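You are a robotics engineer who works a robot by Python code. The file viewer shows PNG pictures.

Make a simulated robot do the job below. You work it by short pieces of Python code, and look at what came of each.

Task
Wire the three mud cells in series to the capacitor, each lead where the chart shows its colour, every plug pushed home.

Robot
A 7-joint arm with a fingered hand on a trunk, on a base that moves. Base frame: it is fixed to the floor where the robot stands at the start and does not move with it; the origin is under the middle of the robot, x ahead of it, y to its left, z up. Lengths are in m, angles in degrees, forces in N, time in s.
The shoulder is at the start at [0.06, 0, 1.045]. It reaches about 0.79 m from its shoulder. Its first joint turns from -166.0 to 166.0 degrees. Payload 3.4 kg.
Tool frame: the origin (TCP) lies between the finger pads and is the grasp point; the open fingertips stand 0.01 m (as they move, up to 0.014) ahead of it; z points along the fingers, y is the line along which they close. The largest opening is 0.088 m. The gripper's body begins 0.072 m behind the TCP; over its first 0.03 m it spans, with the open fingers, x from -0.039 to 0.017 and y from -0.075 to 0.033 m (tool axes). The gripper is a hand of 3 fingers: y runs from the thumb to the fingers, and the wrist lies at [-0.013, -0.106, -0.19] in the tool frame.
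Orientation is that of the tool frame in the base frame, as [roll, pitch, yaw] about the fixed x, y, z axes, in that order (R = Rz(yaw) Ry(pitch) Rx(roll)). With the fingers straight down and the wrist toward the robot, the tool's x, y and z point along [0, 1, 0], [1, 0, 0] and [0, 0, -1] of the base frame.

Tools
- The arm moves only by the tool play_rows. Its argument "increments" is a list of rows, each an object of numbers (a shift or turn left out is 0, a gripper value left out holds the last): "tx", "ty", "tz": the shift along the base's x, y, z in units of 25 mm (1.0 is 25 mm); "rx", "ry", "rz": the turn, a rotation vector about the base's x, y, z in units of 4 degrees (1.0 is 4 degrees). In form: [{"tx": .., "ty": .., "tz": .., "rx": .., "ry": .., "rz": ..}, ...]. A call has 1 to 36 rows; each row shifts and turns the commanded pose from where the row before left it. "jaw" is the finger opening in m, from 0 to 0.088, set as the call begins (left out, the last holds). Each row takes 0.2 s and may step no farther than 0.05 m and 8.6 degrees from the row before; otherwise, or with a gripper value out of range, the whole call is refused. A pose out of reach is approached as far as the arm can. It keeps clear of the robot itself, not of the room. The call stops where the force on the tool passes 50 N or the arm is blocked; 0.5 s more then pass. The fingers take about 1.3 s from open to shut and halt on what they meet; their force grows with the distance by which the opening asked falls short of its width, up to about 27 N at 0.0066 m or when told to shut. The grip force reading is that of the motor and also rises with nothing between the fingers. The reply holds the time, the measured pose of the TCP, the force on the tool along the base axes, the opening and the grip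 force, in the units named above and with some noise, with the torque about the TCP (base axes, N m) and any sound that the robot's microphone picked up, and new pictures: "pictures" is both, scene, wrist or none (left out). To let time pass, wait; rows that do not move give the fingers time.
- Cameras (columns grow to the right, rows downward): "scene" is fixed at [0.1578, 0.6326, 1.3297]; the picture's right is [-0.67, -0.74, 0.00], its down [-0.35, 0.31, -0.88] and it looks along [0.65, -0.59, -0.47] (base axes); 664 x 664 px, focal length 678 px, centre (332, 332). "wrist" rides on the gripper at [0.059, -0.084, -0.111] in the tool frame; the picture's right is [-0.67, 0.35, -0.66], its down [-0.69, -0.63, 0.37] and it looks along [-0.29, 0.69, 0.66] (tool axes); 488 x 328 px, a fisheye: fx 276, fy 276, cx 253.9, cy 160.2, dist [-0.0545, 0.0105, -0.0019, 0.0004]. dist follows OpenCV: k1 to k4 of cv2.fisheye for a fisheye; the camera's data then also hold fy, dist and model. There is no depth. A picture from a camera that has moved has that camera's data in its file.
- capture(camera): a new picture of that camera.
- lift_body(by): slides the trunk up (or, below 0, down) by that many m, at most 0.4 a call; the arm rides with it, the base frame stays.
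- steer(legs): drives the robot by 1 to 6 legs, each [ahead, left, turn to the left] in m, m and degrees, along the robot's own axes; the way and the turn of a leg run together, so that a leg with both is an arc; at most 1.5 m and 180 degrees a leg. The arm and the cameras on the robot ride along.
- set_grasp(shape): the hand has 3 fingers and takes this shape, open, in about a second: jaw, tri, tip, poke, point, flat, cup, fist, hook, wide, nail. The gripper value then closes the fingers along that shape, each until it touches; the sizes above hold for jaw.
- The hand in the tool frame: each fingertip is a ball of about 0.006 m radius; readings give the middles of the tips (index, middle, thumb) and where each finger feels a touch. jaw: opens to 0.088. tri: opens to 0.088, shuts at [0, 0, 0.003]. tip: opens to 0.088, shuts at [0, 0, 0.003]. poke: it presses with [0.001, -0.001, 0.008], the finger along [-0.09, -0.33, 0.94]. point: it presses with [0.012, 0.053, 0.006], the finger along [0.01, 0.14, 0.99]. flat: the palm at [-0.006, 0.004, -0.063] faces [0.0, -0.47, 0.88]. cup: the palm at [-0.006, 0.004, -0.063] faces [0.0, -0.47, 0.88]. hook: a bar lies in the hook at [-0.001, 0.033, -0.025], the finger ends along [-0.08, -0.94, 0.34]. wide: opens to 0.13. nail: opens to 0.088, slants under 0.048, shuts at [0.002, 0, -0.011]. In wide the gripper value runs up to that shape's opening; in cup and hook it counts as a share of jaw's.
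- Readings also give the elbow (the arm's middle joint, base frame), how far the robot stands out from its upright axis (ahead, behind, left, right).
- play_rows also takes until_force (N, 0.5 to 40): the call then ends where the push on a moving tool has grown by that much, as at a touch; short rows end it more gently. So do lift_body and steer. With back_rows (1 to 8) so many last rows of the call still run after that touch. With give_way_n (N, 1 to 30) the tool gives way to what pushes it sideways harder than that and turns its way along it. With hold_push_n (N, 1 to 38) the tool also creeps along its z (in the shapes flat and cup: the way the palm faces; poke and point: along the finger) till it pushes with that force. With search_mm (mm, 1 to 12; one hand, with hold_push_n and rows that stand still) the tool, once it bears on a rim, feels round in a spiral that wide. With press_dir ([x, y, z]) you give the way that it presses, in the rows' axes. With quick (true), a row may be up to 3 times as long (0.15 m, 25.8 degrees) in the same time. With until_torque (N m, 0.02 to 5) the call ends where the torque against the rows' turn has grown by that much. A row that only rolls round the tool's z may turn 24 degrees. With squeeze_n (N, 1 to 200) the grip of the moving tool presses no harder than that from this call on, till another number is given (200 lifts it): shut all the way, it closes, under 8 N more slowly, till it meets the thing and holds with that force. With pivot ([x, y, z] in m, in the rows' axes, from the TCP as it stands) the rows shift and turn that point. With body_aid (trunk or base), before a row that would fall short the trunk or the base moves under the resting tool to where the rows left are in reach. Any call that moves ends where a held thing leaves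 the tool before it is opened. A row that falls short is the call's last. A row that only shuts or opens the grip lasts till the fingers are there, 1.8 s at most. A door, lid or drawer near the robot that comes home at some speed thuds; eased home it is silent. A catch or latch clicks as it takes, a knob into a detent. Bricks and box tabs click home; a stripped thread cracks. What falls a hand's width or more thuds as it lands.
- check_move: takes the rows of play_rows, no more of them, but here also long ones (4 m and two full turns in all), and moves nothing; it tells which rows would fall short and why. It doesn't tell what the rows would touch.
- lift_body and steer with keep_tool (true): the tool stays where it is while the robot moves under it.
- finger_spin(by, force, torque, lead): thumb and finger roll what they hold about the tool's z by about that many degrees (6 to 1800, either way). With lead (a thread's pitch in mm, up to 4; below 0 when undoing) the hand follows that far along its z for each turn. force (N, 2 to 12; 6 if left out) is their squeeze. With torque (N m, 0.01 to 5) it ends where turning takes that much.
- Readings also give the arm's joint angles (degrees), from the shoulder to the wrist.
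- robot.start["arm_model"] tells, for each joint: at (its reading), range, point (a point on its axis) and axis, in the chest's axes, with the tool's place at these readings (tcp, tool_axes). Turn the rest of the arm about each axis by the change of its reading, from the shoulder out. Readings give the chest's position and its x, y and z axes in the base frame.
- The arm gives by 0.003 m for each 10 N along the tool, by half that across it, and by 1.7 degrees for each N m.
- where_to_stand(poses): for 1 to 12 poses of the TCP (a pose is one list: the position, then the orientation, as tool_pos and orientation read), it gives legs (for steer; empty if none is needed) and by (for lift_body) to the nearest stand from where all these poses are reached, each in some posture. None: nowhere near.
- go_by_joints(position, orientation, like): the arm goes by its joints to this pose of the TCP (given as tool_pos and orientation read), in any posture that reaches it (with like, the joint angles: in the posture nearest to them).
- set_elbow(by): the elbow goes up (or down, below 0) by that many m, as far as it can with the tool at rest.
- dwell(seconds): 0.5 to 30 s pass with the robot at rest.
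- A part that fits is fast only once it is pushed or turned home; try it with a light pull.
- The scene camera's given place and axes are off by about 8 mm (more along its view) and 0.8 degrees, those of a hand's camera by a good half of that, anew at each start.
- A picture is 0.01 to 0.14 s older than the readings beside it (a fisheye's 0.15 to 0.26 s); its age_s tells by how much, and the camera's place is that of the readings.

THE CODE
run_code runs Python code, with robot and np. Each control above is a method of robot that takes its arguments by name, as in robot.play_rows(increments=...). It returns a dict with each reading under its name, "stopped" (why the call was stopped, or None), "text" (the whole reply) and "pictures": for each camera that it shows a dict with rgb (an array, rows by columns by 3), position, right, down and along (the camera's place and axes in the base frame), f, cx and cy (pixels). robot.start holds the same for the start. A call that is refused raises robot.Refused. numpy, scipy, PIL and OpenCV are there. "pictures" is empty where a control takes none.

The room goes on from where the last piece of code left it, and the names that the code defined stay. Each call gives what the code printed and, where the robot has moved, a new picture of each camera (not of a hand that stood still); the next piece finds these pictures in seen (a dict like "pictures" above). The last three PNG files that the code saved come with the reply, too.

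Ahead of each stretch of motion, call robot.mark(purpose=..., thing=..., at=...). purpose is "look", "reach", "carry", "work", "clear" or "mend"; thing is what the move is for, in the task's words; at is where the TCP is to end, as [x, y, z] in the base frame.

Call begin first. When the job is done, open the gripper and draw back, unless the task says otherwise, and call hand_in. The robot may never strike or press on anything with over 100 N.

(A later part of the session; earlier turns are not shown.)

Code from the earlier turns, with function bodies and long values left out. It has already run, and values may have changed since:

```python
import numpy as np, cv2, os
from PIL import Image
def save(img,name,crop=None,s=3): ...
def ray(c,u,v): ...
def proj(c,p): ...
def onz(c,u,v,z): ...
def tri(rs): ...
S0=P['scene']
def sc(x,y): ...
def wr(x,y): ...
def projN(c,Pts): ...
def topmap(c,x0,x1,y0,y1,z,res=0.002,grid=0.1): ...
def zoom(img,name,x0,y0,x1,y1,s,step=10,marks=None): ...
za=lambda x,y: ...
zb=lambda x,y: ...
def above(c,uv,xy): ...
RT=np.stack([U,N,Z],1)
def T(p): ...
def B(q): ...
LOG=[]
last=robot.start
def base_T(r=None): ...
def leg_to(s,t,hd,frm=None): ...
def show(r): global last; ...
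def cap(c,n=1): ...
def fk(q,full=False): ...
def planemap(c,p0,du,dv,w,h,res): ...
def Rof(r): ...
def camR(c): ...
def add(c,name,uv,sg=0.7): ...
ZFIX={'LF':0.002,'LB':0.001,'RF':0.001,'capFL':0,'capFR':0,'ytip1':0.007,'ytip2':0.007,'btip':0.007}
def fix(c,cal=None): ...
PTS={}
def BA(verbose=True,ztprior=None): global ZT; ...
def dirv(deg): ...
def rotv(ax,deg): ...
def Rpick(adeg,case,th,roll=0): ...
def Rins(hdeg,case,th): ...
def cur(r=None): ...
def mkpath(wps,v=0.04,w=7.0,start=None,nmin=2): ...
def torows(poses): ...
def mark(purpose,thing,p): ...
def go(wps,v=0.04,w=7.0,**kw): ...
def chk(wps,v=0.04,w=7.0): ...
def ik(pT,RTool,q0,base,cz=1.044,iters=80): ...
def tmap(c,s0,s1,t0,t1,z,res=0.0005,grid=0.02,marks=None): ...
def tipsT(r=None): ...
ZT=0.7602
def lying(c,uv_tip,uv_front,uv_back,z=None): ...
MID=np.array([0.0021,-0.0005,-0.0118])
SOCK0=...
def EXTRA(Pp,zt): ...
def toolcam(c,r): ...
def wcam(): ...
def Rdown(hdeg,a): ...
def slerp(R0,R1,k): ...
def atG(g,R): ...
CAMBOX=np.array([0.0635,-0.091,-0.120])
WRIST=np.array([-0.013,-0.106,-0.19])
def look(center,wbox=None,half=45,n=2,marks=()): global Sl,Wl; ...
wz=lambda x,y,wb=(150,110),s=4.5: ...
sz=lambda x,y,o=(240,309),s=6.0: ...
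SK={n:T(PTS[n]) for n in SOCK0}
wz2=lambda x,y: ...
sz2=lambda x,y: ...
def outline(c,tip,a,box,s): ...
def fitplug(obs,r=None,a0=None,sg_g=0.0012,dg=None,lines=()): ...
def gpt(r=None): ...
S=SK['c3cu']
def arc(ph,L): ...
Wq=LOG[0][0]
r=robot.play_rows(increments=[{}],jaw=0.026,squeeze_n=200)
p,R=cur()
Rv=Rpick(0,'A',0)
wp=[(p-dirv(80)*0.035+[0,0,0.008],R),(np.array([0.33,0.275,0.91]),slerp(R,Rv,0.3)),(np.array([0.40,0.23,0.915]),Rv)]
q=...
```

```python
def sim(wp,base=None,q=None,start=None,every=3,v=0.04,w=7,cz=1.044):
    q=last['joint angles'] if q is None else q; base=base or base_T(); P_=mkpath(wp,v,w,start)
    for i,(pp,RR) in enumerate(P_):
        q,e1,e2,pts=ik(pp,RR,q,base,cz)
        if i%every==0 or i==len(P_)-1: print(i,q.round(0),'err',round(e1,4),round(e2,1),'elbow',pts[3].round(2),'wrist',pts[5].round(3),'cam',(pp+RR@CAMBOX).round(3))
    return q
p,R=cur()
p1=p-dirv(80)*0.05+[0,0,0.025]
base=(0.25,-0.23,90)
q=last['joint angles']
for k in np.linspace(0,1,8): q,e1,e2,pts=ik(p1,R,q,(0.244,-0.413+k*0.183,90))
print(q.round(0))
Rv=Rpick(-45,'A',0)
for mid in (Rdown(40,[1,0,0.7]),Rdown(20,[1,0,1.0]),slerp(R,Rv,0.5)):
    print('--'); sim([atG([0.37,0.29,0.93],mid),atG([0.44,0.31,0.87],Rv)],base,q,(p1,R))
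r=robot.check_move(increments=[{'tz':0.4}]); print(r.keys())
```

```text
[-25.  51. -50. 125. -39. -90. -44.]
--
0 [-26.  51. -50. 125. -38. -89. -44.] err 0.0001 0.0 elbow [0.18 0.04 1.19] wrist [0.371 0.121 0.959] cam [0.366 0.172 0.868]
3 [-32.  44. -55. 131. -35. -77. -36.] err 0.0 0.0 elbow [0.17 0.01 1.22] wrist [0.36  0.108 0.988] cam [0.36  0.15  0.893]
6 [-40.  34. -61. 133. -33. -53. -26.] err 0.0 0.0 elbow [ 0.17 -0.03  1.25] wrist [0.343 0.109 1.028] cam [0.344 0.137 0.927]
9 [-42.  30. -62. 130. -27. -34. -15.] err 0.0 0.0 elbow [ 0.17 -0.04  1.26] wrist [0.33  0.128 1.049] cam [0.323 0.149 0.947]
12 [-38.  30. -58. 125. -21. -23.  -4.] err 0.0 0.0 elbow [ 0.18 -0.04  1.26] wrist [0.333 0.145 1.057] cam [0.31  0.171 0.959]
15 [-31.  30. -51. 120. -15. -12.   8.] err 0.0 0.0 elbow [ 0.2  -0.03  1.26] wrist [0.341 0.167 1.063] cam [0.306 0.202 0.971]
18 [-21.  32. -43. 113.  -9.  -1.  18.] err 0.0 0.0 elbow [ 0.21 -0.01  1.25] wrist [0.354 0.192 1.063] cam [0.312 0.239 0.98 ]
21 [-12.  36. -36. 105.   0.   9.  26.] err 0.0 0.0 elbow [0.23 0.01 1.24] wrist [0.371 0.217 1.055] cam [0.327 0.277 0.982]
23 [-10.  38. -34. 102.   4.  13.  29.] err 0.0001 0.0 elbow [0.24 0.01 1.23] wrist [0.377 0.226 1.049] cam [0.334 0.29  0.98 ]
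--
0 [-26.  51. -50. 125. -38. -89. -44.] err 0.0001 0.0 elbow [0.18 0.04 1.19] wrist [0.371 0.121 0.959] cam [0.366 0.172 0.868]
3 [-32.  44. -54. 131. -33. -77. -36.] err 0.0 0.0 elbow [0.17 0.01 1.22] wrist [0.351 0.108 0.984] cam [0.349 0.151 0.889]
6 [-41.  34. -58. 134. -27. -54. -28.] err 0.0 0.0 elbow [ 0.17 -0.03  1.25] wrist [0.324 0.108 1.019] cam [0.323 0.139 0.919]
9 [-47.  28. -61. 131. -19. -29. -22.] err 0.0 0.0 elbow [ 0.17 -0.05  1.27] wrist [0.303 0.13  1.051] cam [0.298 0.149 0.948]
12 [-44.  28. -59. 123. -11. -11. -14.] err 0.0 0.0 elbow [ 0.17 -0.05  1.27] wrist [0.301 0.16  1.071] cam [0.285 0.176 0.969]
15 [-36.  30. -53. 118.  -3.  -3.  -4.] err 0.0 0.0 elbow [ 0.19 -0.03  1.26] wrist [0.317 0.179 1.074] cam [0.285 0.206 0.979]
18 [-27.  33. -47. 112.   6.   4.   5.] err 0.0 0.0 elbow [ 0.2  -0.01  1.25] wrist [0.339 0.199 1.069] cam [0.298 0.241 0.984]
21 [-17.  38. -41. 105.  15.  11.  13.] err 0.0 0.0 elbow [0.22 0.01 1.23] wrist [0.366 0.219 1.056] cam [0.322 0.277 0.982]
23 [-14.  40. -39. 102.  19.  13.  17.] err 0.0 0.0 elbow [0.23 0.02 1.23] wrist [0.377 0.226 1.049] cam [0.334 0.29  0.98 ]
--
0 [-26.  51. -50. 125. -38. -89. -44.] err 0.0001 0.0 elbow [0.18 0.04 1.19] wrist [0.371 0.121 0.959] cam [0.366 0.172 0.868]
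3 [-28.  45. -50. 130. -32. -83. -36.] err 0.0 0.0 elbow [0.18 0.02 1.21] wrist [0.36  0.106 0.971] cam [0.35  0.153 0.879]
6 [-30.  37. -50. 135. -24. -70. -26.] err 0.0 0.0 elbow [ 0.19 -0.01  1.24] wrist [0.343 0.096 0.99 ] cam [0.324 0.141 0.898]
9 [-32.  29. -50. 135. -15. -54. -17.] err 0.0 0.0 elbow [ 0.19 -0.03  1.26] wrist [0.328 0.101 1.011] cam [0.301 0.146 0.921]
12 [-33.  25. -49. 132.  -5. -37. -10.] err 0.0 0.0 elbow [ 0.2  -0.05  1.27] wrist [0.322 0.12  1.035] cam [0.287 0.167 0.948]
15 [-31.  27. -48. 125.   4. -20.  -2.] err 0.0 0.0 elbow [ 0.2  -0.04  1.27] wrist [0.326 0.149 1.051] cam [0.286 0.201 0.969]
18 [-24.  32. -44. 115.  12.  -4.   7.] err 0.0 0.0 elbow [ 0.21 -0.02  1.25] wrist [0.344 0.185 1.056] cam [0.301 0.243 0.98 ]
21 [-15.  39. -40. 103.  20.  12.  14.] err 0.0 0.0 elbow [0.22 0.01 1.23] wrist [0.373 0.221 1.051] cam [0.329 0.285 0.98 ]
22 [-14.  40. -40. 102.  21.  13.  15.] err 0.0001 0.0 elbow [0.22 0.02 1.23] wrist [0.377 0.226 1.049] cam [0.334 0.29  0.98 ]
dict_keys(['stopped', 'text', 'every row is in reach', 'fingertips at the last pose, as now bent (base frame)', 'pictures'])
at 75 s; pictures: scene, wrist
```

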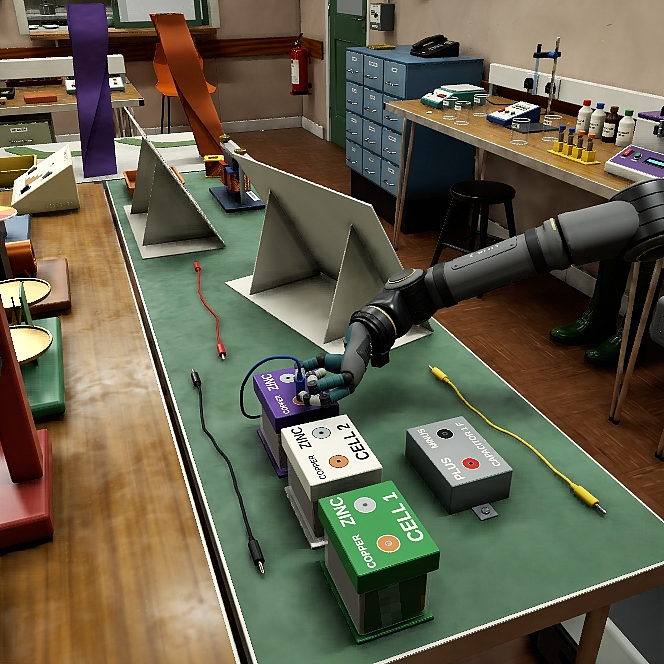

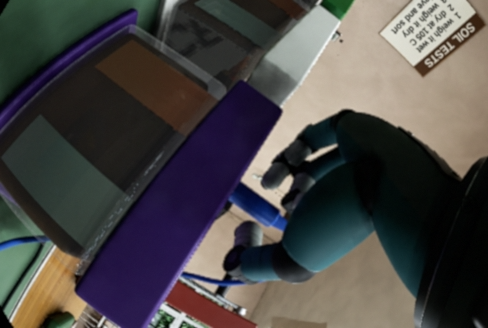

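```python
p,R=cur()
p1=p-dirv(80)*0.05+[0,0,0.025]
mark('clear','blue lead plug',p1)
r=go([(p-dirv(80)*0.025+[0,0,0.005],R),(p1,R)],v=0.025)
mark('reach','blue lead, second plug',p1)
r=robot.steer(legs=[leg_to(0.31,-0.245,90)],keep_tool=True); show(r); print(r['text'][-100:])
Rv=Rpick(-45,'A',0)
wp=[atG([0.365,0.285,0.93],Rdown(20,[1,0,1.0])),atG([0.45,0.305,0.87],Rv)]
sim(wp); chk(wp);
```

```text
t 75.9 stopped None | TCP(table) [0.3    0.3171 0.8999] ori [-176.0, 76.1, -118.2] F [ 0.6483  0.2641 -0.2   ] w 0.0261 grip 0.1
   q [-12.4, 69.6, -44.9, 74.4, -36.8, -66.6, -23.5] base [ 0.244 -0.413 90.069] chest z 1.0438
   rows 4 err mm [-1.5 -0.  -1. ] deg 0.14
t 80.0 stopped None | TCP(table) [0.2996 0.3139 0.9012] ori [-175.9, 76.1, -118.1] F [-0.0961  0.5008 -0.1   ] w 0.0261 grip 0.0
   q [-34.8, 48.7, -48.1, 126.2, -31.1, -81.4, -44.5] base [ 0.305 -0.247 89.769] chest z 1.0437
882, 1.0437]
chest axes: [[0.3779, 0.9259, 0.0003], [-0.9259, 0.3779, -0.0007], [-0.0007, 0.0, 1.0]]
0 [-35.  49. -48. 126. -31. -82. -44.] err 0.0 0.0 elbow [0.21 0.   1.2 ] wrist [0.372 0.117 0.961] cam [0.367 0.168 0.87 ]
3 [-41.  40. -50. 132. -25. -68. -40.] err 0.0 0.0 elbow [ 0.21 -0.03  1.23] wrist [0.349 0.104 0.985] cam [0.347 0.147 0.89 ]
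6 [-49.  30. -53. 134. -14. -45. -36.] err 0.0 0.0 elbow [ 0.21 -0.07  1.26] wrist [0.319 0.103 1.019] cam [0.318 0.134 0.919]
9 [-55.  28. -58. 129.   2. -22. -36.] err 0.0 0.0 elbow [ 0.21 -0.08  1.26] wrist [0.298 0.125 1.051] cam [0.293 0.144 0.948]
12 [-57.  33. -62. 121.  15.  -6. -30.] err 0.0 0.0 elbow [ 0.19 -0.08  1.25] wrist [0.297 0.155 1.071] cam [0.28  0.171 0.969]
15 [-52.  37. -62. 116.  25.   2. -21.] err 0.0 0.0 elbow [ 0.19 -0.06  1.24] wrist [0.316 0.173 1.074] cam [0.284 0.201 0.979]
18 [-44.  41. -60. 111.  34.   9. -11.] err 0.0 0.0 elbow [ 0.2  -0.03  1.23] wrist [0.341 0.193 1.069] cam [0.3   0.236 0.983]
21 [-36.  47. -57. 104.  43.  17.  -1.] err 0.0 0.0 elbow [ 0.21 -0.01  1.21] wrist [0.374 0.214 1.056] cam [0.33  0.272 0.982]
23 [-32.  49. -56. 102.  46.  20.   3.] err 0.0 0.0 elbow [0.22 0.01 1.2 ] wrist [0.387 0.221 1.049] cam [0.344 0.285 0.98 ]
23 every row is in reach
fingertips at the last pose, as now bent (base frame): [[0.85, 0.077, 0.869], [0.833, 0.06, 0.899], [0.814, 0.061, 0.87]]
at 80 s; pictures: scene, wrist
```

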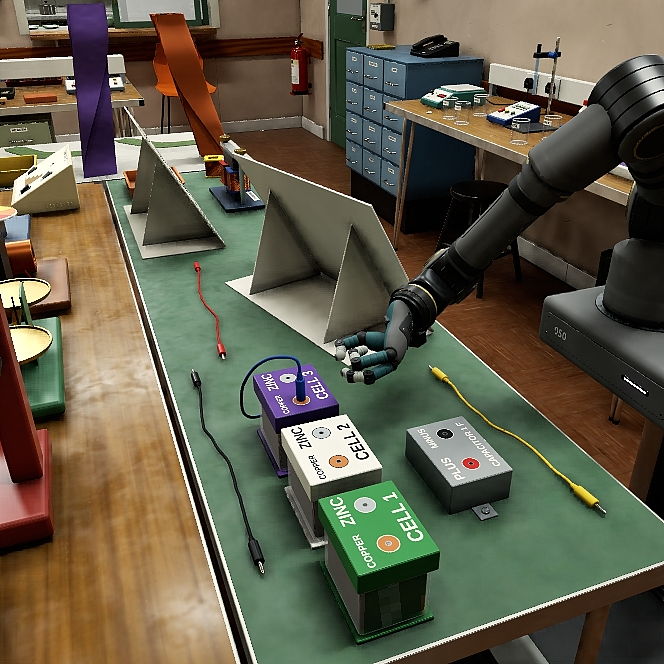

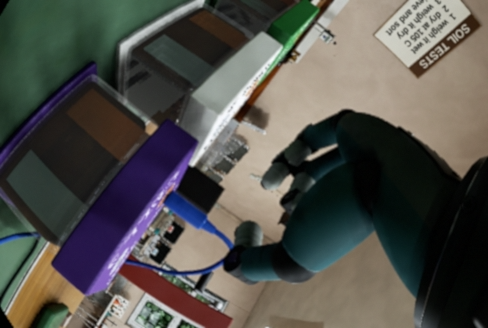

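```python
mark('reach','blue lead, second plug',wp[-1][0])
r=go(wp); print(r['fingertips'])
Wl=cap('wrist',3)
save(Wl['rgb'],'a.png',None,3)
Image.fromarray(tmap(Wl,0.36,0.56,0.26,0.44,ZT+0.006,0.0002,0.01)).save('b.png')
```

```text
t 85.1 stopped None | TCP(table) [0.454  0.3057 0.8595] ori [-179.8, 0.0, 112.9] F [-0.5556 -0.2264  0.2   ] w 0.0261 grip 0.0
   q [-32.4, 49.7, -56.4, 101.2, 46.5, 20.6, 3.2] base [ 0.305 -0.248 89.769] chest z 1.0437
   rows 23 err mm [-0.8 -1.   0. ] deg 0.21
[[0.002, 0.019, -0.01], [-0.0065, -0.0027, -0.0392], [0.0007, -0.0197, -0.0114]]
at 85 s; pictures: scene, wrist, a.png, b.png
```

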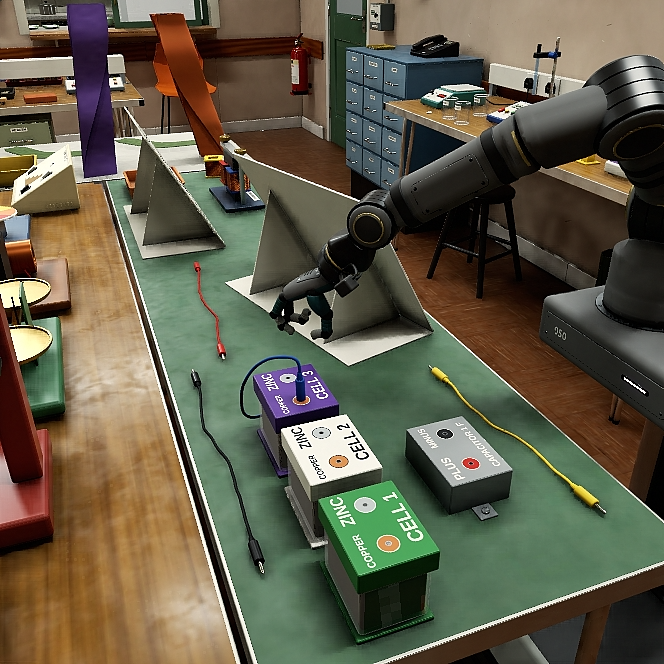

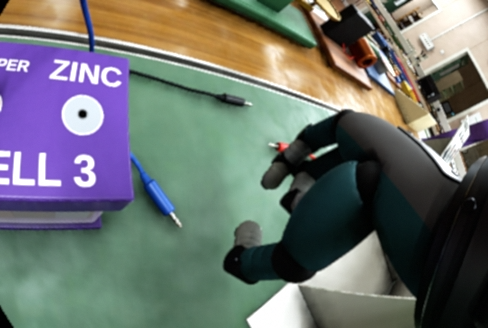

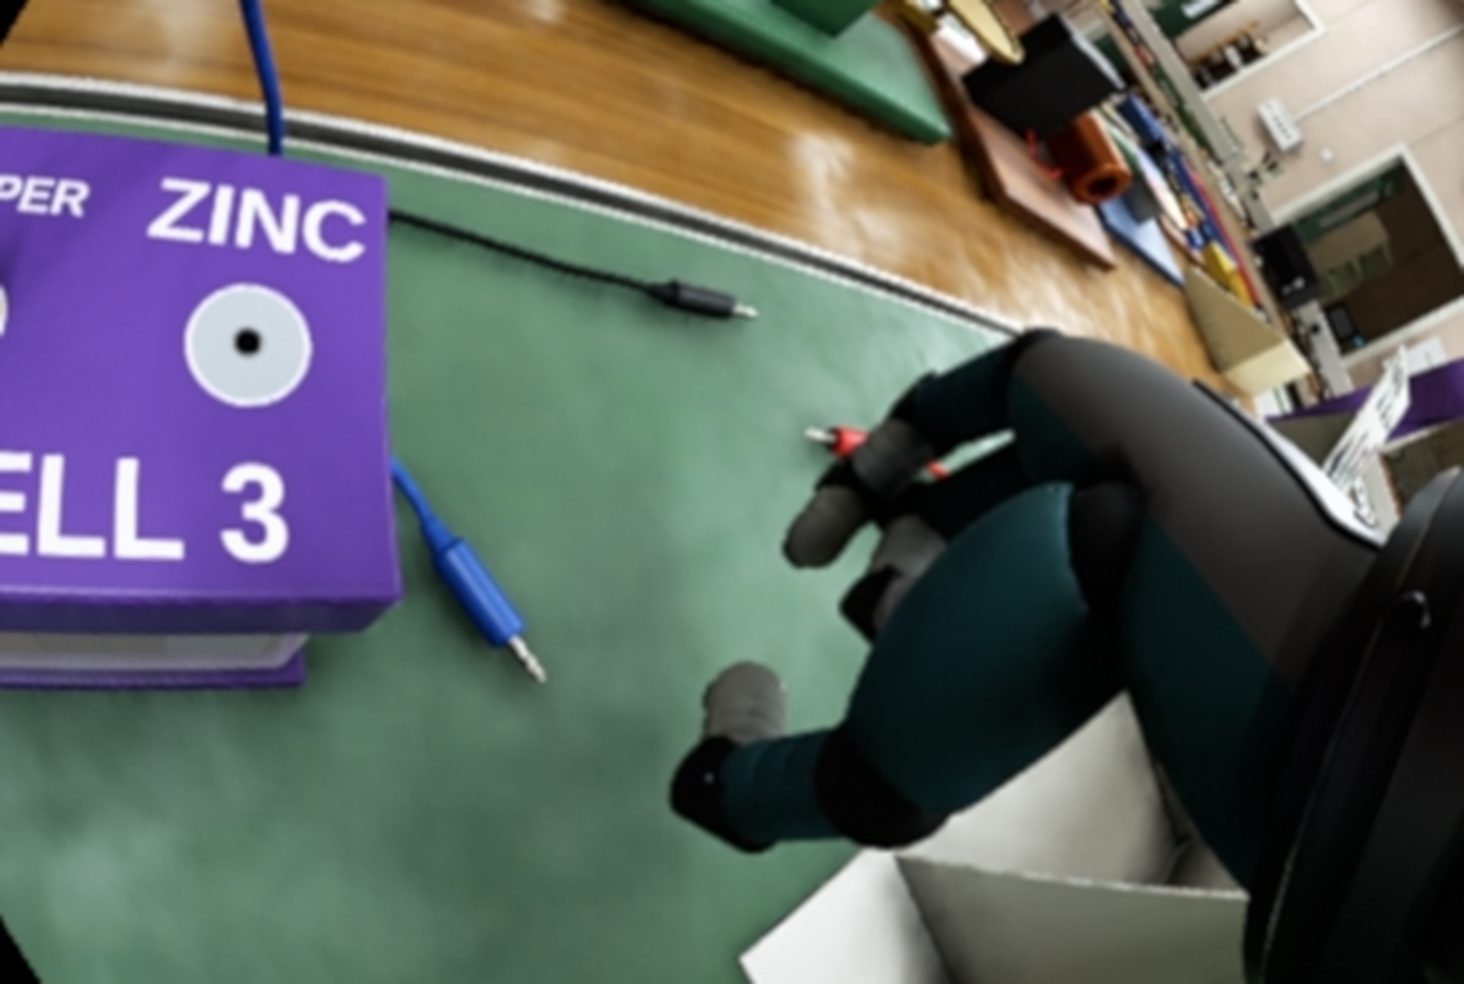

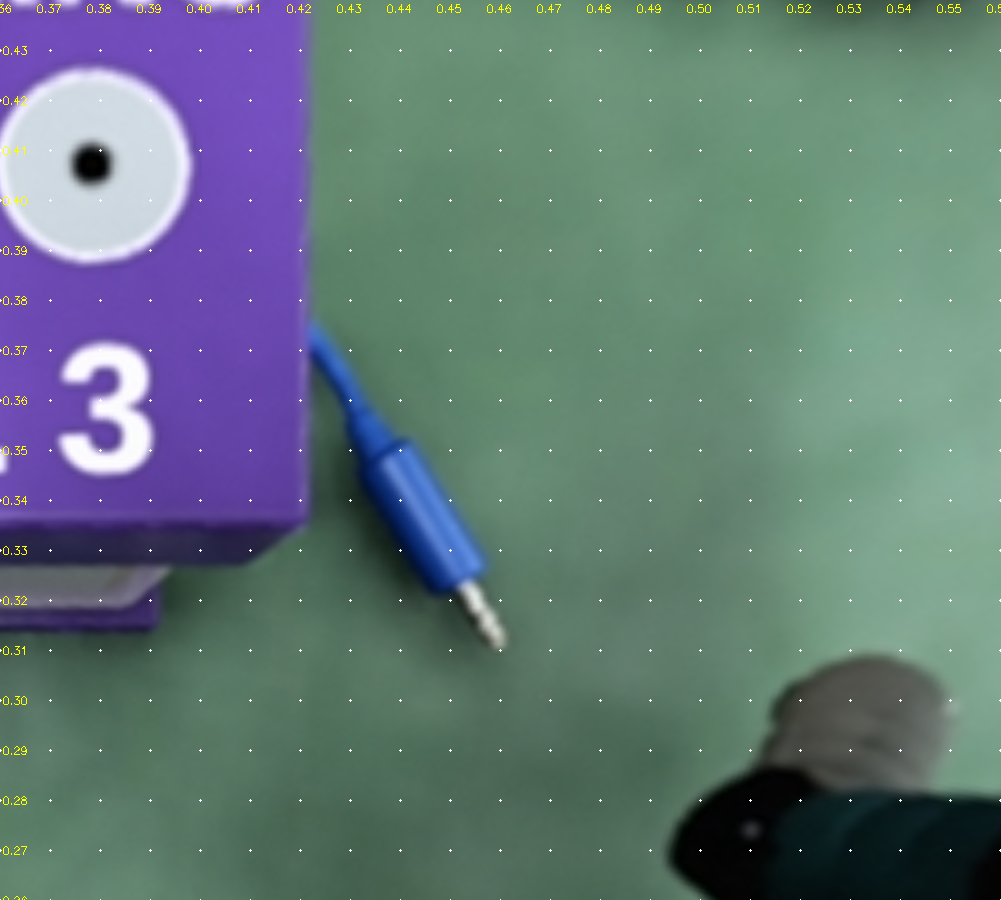

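```python
print('c3zn resid',proj(fix(Wl),PTS['c3zn'])-wr(247.5,344),'LB',proj(fix(Wl),PTS['LB'])-wr(739,959))
add(Wl,'c3zn',wr(247.5,344),0.4); add(Wl,'LB',wr(739,959),0.8)
add(Wl,'ktip2',wr(759,315)); add(S0,'ktip2',zb(51,956)); ZFIX['ktip2']=0.006
add(Wl,'rtip1',wr(805,433)); add(S0,'rtip1',zb(175,917)); ZFIX['rtip1']=0.006
BA(True,0.7605); SK={n:T(PTS[n]) for n in SOCK0}
pl=lying(Wl,wr(545,684),wr(506,634),wr(450,552)); print(pl)
def graspfrom(pl,d=0.018):
    a=pl[0]-pl[2]; a[2]=0; a/=np.linalg.norm(a); mid=(pl[1]+pl[2])/2
    return mid+a*(0.015-d),np.degrees(np.arctan2(a[1],a[0]))
g,ad=graspfrom(pl); print(g,ad)
Rg=Rpick(ad,'A',-19); yv=Rg[:,1]
hov=g+[0,0,0.026]+dirv(ad)*0.008+yv*0.002
wp=[(hov+[0,0,0.04]+dirv(ad)*0.014+yv*0.006-Rg@MID,Rg),(hov-Rg@MID,Rg)]
sim(wp+[(g-Rg@MID,Rg)]); chk(wp+[(g-Rg@MID,Rg)]);
```

```text
c3zn resid [-5.4256 -0.96  ] LB [1.5905 0.9044]
w [-0.6327 -2.1523 -2.5132] [-0.4438 -0.0013 -0.3317] s [ 2.2794 -5.7243 15.9722] [-0.1896  0.2957  0.5227] ZT 0.7609172114163422 0.000424865547181411
LB [0.5087 0.2112 0.7624] [0.9 0.9 0.8] [[-1.1, -0.0], [-0.5, 0.6], [0.7, -0.0]]
LF [0.5617 0.0284 0.7646] [0.9 0.9 1. ] [[-1.0, 1.3], [0.3, 0.9], [0.2, -0.6], [-0.2, 0.8]]
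RB [0.9136 0.3234 0.7621] [1.5 2.2 0.8] [[0.2, -0.1], [0.2, 0.3]]
RF [0.9657 0.1421 0.7623] [0.9 1.1 0.9] [[-2.6, -0.0], [-0.7, 0.8], [0.2, 0.5], [0.5, -1.5]]
TL [0.5187 0.1717 1.0255] [0.9 1.3 0.8] [[-0.4, 0.1], [-0.1, -0.5]]
TR [0.9237 0.2844 1.0238] [1.6 1.5 1.3] [[-0.8, 0.2], [-0.1, -0.9]]
btip [1.1341 0.0374 0.7672] [0.5 0.9 0.9] [[-0.2, -0.5], [-0.3, 0.9], [0.0, -0.1]]
c1cu [0.0509 0.3547 0.8552] [0.8 1.  0.6] [[0.1, -0.5], [0.1, -0.1]]
c1zn [0.1063 0.3547 0.8553] [0.8 0.9 0.6] [[0.6, -0.2], [0.1, 0.0]]
c2cu [0.1795 0.3548 0.8554] [0.8 0.9 0.5] [[0.3, 0.1], [0.0, 0.1]]
c2zn [0.2355 0.355  0.8553] [0.8 0.8 0.5] [[0.2, -0.2], [0.1, 0.0]]
c3cu [0.3081 0.3559 0.8555] [0.4 0.4 0.5] [[0.2, -0.4], [-0.3, 0.2], [-0.0, 0.4], [-0.0, -0.5]]
c3zn [0.3657 0.3552 0.8552] [0.5 0.6 0.5] [[0.4, 0.3], [-0.2, -0.4], [-0.2, 0.0]]
capFL [0.1516 0.1445 0.7612] [1.1 1.3 0.9] [[-0.6, 0.7], [-0.4, -0.4]]
capFR [0.2719 0.1492 0.7609] [1.6 2.2 1.1] [[-0.0, -0.0]]
ch2 [1.1139 0.2769 0.7644] [0.9 1.8 1.1] [[0.6, 0.1], [0.3, 0.3], [0.3, 0.1], [-0.6, -0.7]]
ktip2 [0.5841 0.4501 0.7667] [1.6 0.9 0.9] [[-0.1, -0.1], [0.1, -0.2]]
minus [0.2407 0.1855 0.8055] [0.8 0.9 0.8] [[0.5, -0.0], [0.2, 0.1]]
plus [0.1769 0.1856 0.8054] [0.8 0.9 0.8] [[0.2, -0.2], [0.1, -0.0]]
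rtip1 [0.5947 0.3968 0.7668] [1.7 0.9 1. ] [[0.3, -0.3], [0.4, 0.4]]
rtip2 [1.0448 0.3586 0.7667] [1.1 3.4 1. ] [[0.3, -0.5], [-0.4, 0.2]]
screw [0.14   0.1836 0.763 ] [1.2 1.3 1.3] [[-0.0, 0.0], [-0.0, -0.0]]
ytip1 [0.0828 0.0576 0.7665] [1.2 1.4 0.9] [[-1.2, 0.4], [-0.4, -0.7]]
ytip2 [0.4566 0.0926 0.7666] [0.8 0.8 0.8] [[-0.5, 0.1], [0.4, 0.3], [0.1, -1.4], [0.1, 0.2], [0.0, 0.4]]
[[0.5, 1.7], [-1.1, -0.6], [2.1, 0.2], [0.9, 0.1], [0.5, 0.4]]
[array([0.4598, 0.3094, 0.7669]), array([0.4504, 0.3243, 0.7669]), array([0.4367, 0.348 , 0.7669])]
[0.442  0.3387 0.7669] -59.076956448694055
0 [-32.  50. -56. 101.  47.  20.   3.] err 0.0 0.0 elbow [0.22 0.01 1.2 ] wrist [0.389 0.222 1.05 ] cam [0.345 0.286 0.98 ]
3 [-26.  47. -48. 103.  55.  13.   3.] err 0.0 0.0 elbow [0.24 0.01 1.21] wrist [0.401 0.214 1.032] cam [0.36  0.292 0.976]
6 [ -4.  48. -20. 100.  63.  -5.  -4.] err 0.0 0.0 elbow [0.3  0.03 1.2 ] wrist [0.397 0.215 0.965] cam [0.361 0.304 0.924]
8 [ -1.  53. -14.  96.  60. -10.  -2.] err 0.0 0.0 elbow [0.31 0.04 1.17] wrist [0.389 0.223 0.93 ] cam [0.353 0.312 0.889]
8 every row is in reach
fingertips at the last pose, as now bent (base frame): [[0.854, 0.106, 0.764], [0.835, 0.085, 0.79], [0.815, 0.099, 0.765]]
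at 85 s; pictures: scene, wrist
```

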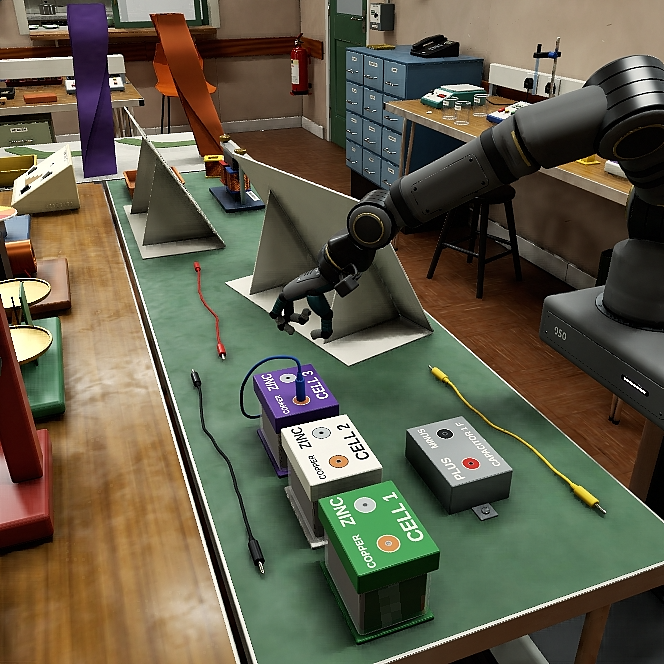

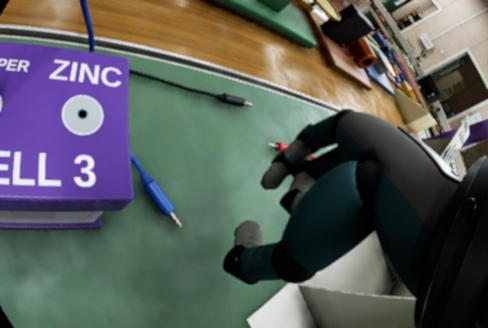

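```python
mark('reach','blue lead, second plug',g-Rg@MID)
r=go(wp,v=0.03,jaw=0.022); print(r['fingertips'])
Wl=cap('wrist',3); Sl=cap('scene',1)
tt=tipsT(); print(tt)
zoom(Wl['rgb'],'a.png',140,140,340,300,5,10,[proj(fix(Wl),B(x)) for x in pl+[g]])
zoom(Sl['rgb'],'b.png',230,270,400,430,5,10);
```

```text
t 86.9 stopped None | TCP(table) [0.4464 0.3323 0.7789] ori [-179.9, -18.9, 98.8] F [ 0.5934  0.1338 -0.3   ] w 0.0225 grip 0.1
   q [-2.9, 49.0, -18.1, 99.9, 59.6, -7.1, -0.8] base [ 0.305 -0.248 89.769] chest z 1.0437
   rows 7 err mm [1.  2.5 2.2] deg 0.16
[[0.0019, 0.0169, -0.0109], [-0.0065, -0.0027, -0.0392], [0.0012, -0.0181, -0.0111]]
[[0.4618 0.3395 0.7898]
 [0.4538 0.3147 0.8139]
 [0.4321 0.3208 0.7898]]
at 87 s; pictures: scene, wrist, a.png, b.png
```

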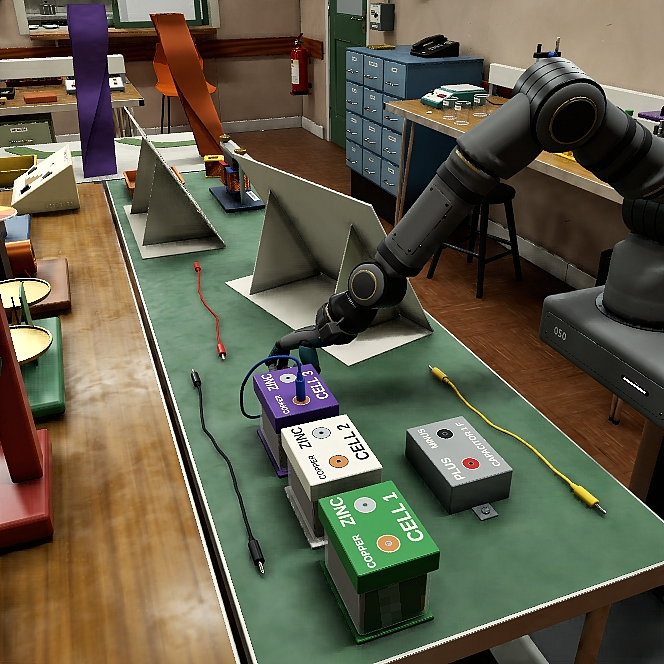

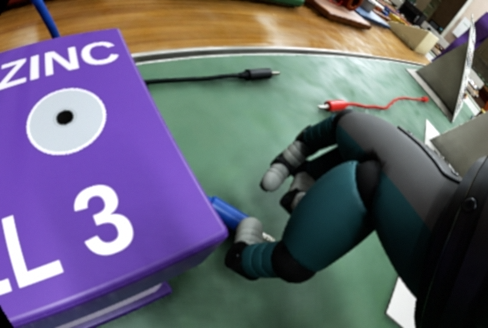

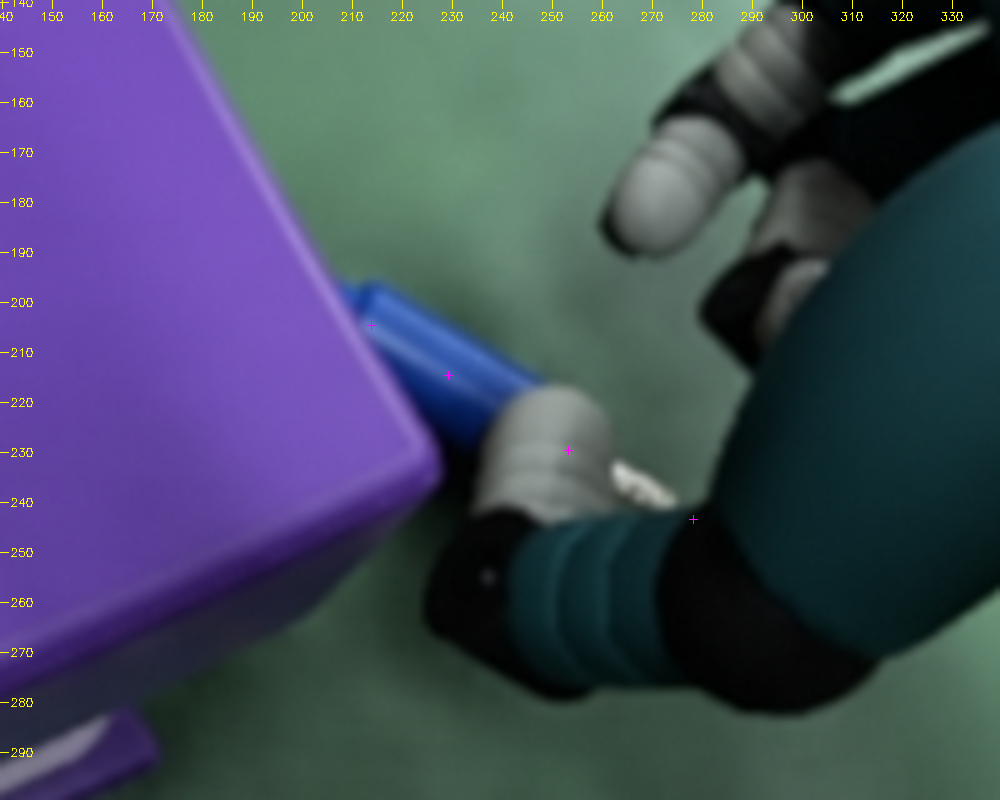

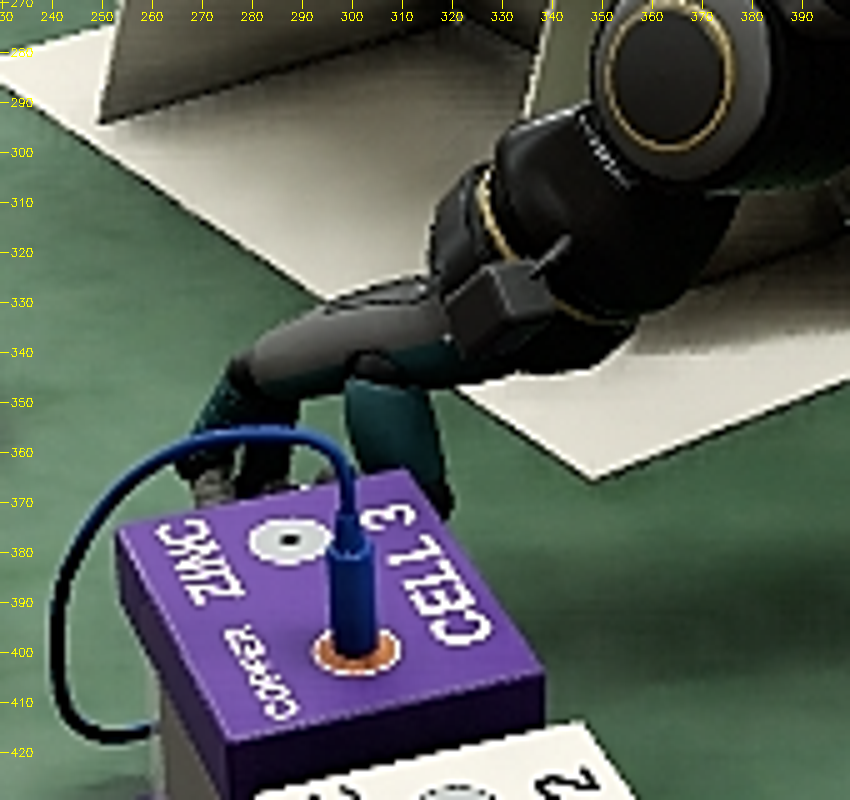

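```python
def touchdown(g,Rg,thing,purpose='reach'):
    p,R=cur(); ft=np.array(last['fingertips']); mid=(ft[0]+ft[2])/2
    tcp=np.array([g[0],g[1],ZT+0.006])-Rg@mid; mark(purpose,thing,tcp)
    h0=p[2]-tcp[2]; off=(p-tcp)*[1,1,0]
    hs=[h for h in (0.03,0.021,0.013,0.007,0.004,0.002,0.0,-0.002,-0.004,-0.006) if h<h0-0.003]
    poses=[(p,R)]+[(tcp+[0,0,h]+off*max(0,(h-0.012)/(h0-0.012)),Rg) for h in hs]
    r=robot.play_rows(increments=torows(poses),until_force=3); show(r); print(r.get('touch')); tt=tipsT(); print('tip heights',(tt[[0,2],2]-ZT)*1e3,'mid-g',((tt[0]+tt[2])/2-g)*1e3)
    return r
def pinch():
    r=robot.play_rows(increments=[{}]*5,jaw=0.0,squeeze_n=6,hold_push_n=3,press_dir=[0,0,-1]); show(r); print(r['fingertips'],r.get('touch')); tt=tipsT(); print('tip heights',(tt[[0,2],2]-ZT)*1e3); return r
g2=g+yv*0.001-dirv(ad)*0.001
r=touchdown(g2,Rg,'blue lead, second plug')
Wl=cap('wrist',2); zoom(Wl['rgb'],'a.png',170,130,330,290,5,10);
```

```text
t 89.5 stopped stopped in row 8: the force on the tool changed by as much as was asked; the commanded pose now lies on the row's line, as far along as the tool got | TCP(table) [0.4419 0.344  0.7554] ori [179.7, -19.1, 98.5] F [ 0.2058 -0.2401  1.3   ] w 0.0227 grip 0.1
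   q [-2.5, 54.2, -16.7, 95.5, 59.9, -8.7, 0.7] base [ 0.305 -0.248 89.769] chest z 1.0437
[None, None, [-0.0023, -0.0181, -0.0049]]
tip heights [5.4879 6.5493] mid-g [0.1079 2.178  0.0186]
at 89 s; pictures: scene, wrist, a.png
```

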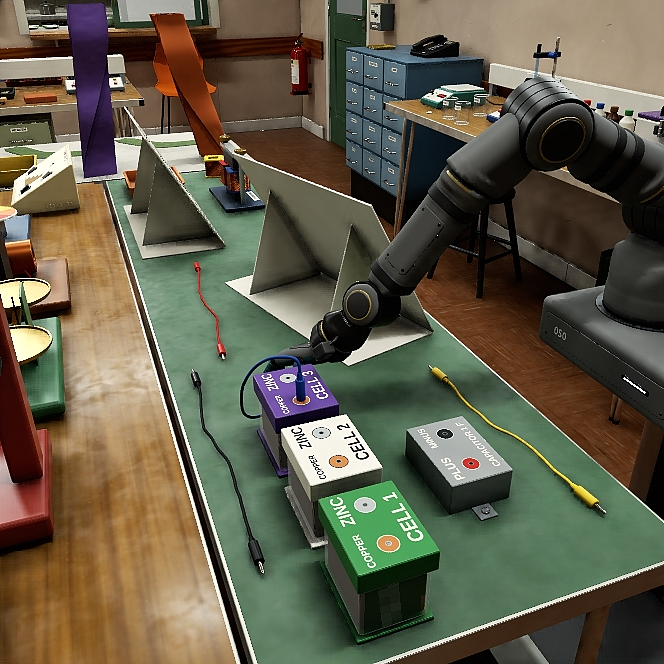

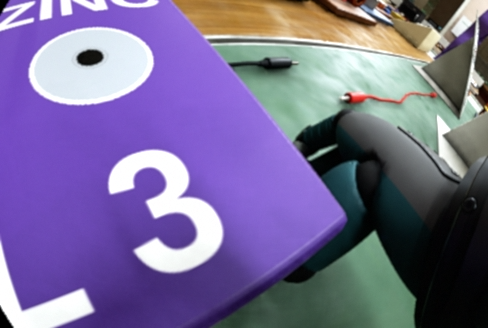

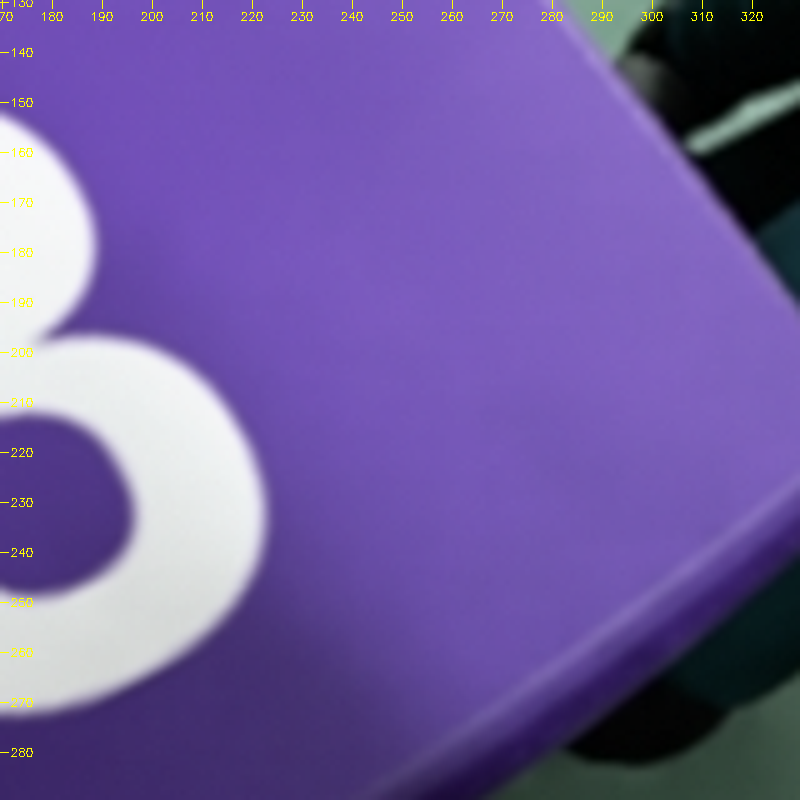

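```python
r=pinch()
FA=np.array([0,0.6,0.8])
def ring(c,rad,rs,n=10):
    e1=np.array([1.,0,0]); e2=np.cross(FA,e1); return [(c+(rad-rs)*(e1*np.cos(t)+e2*np.sin(t)),rs) for t in np.linspace(0,2*np.pi,n,endpoint=False)]
HAND={'cam':[(CAMBOX,0.02),(np.array([0.04,-0.075,-0.122]),0.008)],
 'flange':ring(WRIST+FA*0.095,0.036,0.012)+ring(WRIST+FA*0.075,0.036,0.012)+[(WRIST+FA*0.045,0.038)],
 'wrist':[(WRIST,0.05)],
 'palm':[(np.array([x,y,z]),0.014) for x in (-0.011,0.006) for y,z in ((0.02,-0.062),(0,-0.075),(-0.02,-0.09))],
 'thumb':[(np.array([0.001,-0.036,-0.012]),0.008),(np.array([0.002,-0.036,-0.036]),0.009),(np.array([0.002,-0.028,-0.058]),0.013)],
 'fing':[(np.array([0.005,0.028,-0.013]),0.007),(np.array([0.007,0.044,-0.03]),0.008),(np.array([-0.014,0.038,-0.028]),0.008),(np.array([-0.01,0.012,-0.026]),0.007)]}
BOX={'c1':([0.024,0.313,0.76],[0.134,0.397,0.856]),'c2':([0.152,0.313,0.76],[0.263,0.397,0.856]),'c3':([0.281,0.313,0.76],[0.393,0.397,0.856]),'cap':([0.15,0.143,0.76],[0.272,0.228,0.806]),'table':([0,0,0.7],[2,1.0,ZT])}
def plugbox(n): s=SK[n]; BOX['p_'+n]=(s+[-0.006,-0.006,0],s+[0.006,0.006,0.042])
plugbox('c3cu')
CH=[T(PTS[n]) for n in ('LF','RF','TR','TL')]
CHP=np.array([CH[0]*(1-a)*(1-b)+CH[1]*a*(1-b)+CH[2]*a*b+CH[3]*(1-a)*b for a in np.linspace(0,1,30) for b in np.linspace(0,1,22)])
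for fr in (0.2,0.8):
    b0=CH[0]+(CH[1]-CH[0])*fr; b1=T(PTS['LB'])+(T(PTS['RB'])-T(PTS['LB']))*fr; tp=b0+(CH[3]-CH[0])*0.83
    CHP=np.vstack([CHP,[b0+(b1-b0)*a+(tp-b0)*b for a in np.linspace(0,1,12) for b in np.linspace(0,1,16) if a+b<=1.001]])
def dist(c):
    d={k:np.linalg.norm(np.maximum(0,np.maximum(np.array(lo)-c,c-np.array(hi)))) for k,(lo,hi) in BOX.items()}
    d['chart']=np.linalg.norm(CHP-c,axis=1).min(); return d
def clear(poses,base=None,q=None,skip=(),arm=True,cz=1.044,top=5):
    out={}; q=last['joint angles'] if q is None else q; base=base or base_T(); worst=0
    for i,(p,R) in enumerate(poses):
        sph=[(k,p+R@c,rad) for k,l in HAND.items() for c,rad in l]
        if arm:
            q,e1,e2,pts=ik(p,R,q,base,cz); worst=max(worst,e1)
            sph+=[('forearm',pts[5]+(pts[4]-pts[5])*k,0.043) for k in np.linspace(0.2,1,6)]+[('elbow',pts[3],0.06)]
        for k,c,rad in sph:
            for o,d in dist(c).items():
                if (k,o) in skip or (o=='table' and k in('thumb','fing')): continue
                if d-rad<out.get((k,o),(9,))[0]: out[(k,o)]=(d-rad,i)
    print('clear:',[(k,round(v[0]*1e3),v[1]) for k,v in sorted(out.items(),key=lambda x:x[1][0])[:top]],'ik err',round(worst,4),'q',np.round(q)); return q
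p,R=cur(); g=gpt(); gt=R.T@(g-p)
def atg(g,R): return (np.array(g)-R@gt,R)
wp=[atg(g+[0.012,-0.008,0.0012],Rpick(ad+14,'A',-17)),atg(g+[0.025,-0.017,0.0012],Rpick(ad+30,'A',-3)),atg(g+[0.032,-0.021,0.0012],Rpick(ad+40,'A',24))]
clear(mkpath(wp,0.01,6));
```

```text
t 92.2 stopped None | TCP(table) [0.444  0.3433 0.7549] ori [179.6, -19.2, 98.5] F [-0.3121 -0.5591  3.2   ] w 0.0084 grip 6.2
   q [-2.0, 54.2, -16.2, 95.6, 59.3, -9.1, 0.9] base [ 0.305 -0.248 89.769] chest z 1.0437
[[0.0026, 0.0088, -0.0107], [-0.0069, -0.0021, -0.0488], [0.0024, -0.0112, -0.0125]] [[0.0019, 0.0053, -0.0097], None, [0.0004, -0.0086, -0.01]]
tip heights [5.0004 6.5026]
clear: [(('cam', 'c3'), 13, 0), (('thumb', 'c3'), 13, 0), (('flange', 'c3'), 17, 0), (('palm', 'c3'), 29, 13), (('cam', 'p_c3cu'), 34, 0)] ik err 0.0 q [-22.  64. -42.  92.  28.   4.  -8.]
at 92 s; pictures: scene, wrist
```

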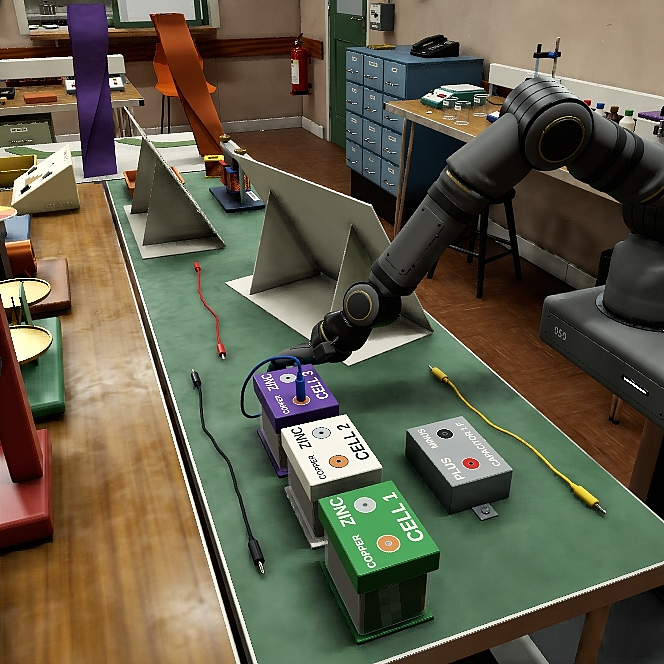

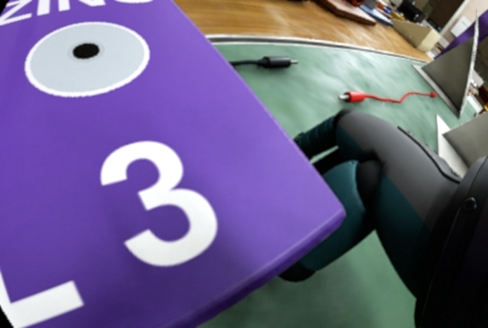

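```python
wp=[atg(g+[0.003,-0.002,0.0025],Rpick(ad+3,'A',-19)),atg(g+[0.012,-0.008,0.003],Rpick(ad+14,'A',-17)),atg(g+[0.025,-0.017,0.003],Rpick(ad+30,'A',-3)),atg(g+[0.032,-0.021,0.003],Rpick(ad+40,'A',26))]
mark('carry','blue lead, second plug',wp[-1][0])
r=go(wp,0.01,6); print(r['fingertips'],r.get('touch'),(tipsT()[:,2]-ZT)*1e3)
Wl=cap('wrist',2); Sl=cap('scene',1)
zoom(Wl['rgb'],'a.png',170,130,330,290,5,10);
zoom(Sl['rgb'],'b.png',230,270,400,430,5,10);
```

```text
t 96.0 stopped None | TCP(table) [0.4815 0.3196 0.7591] ori [179.9, 25.8, 138.6] F [0.4802 0.4116 1.6   ] w 0.0065 grip 2.6
   q [-24.4, 66.5, -44.8, 91.1, 28.2, 5.7, -4.9] base [ 0.305 -0.248 89.769] chest z 1.0437
   rows 14 err mm [ 1.4 -0.5  1.2] deg 0.25
[[0.0024, 0.0069, -0.0108], [-0.0067, -0.003, -0.0447], [0.0022, -0.0122, -0.011]] [[0.0041, 0.0029, -0.0112], None, [0.0024, -0.0082, -0.0083]] [ 6.8725 41.3383  7.1096]
at 97 s; pictures: scene, wrist, a.png, b.png
```

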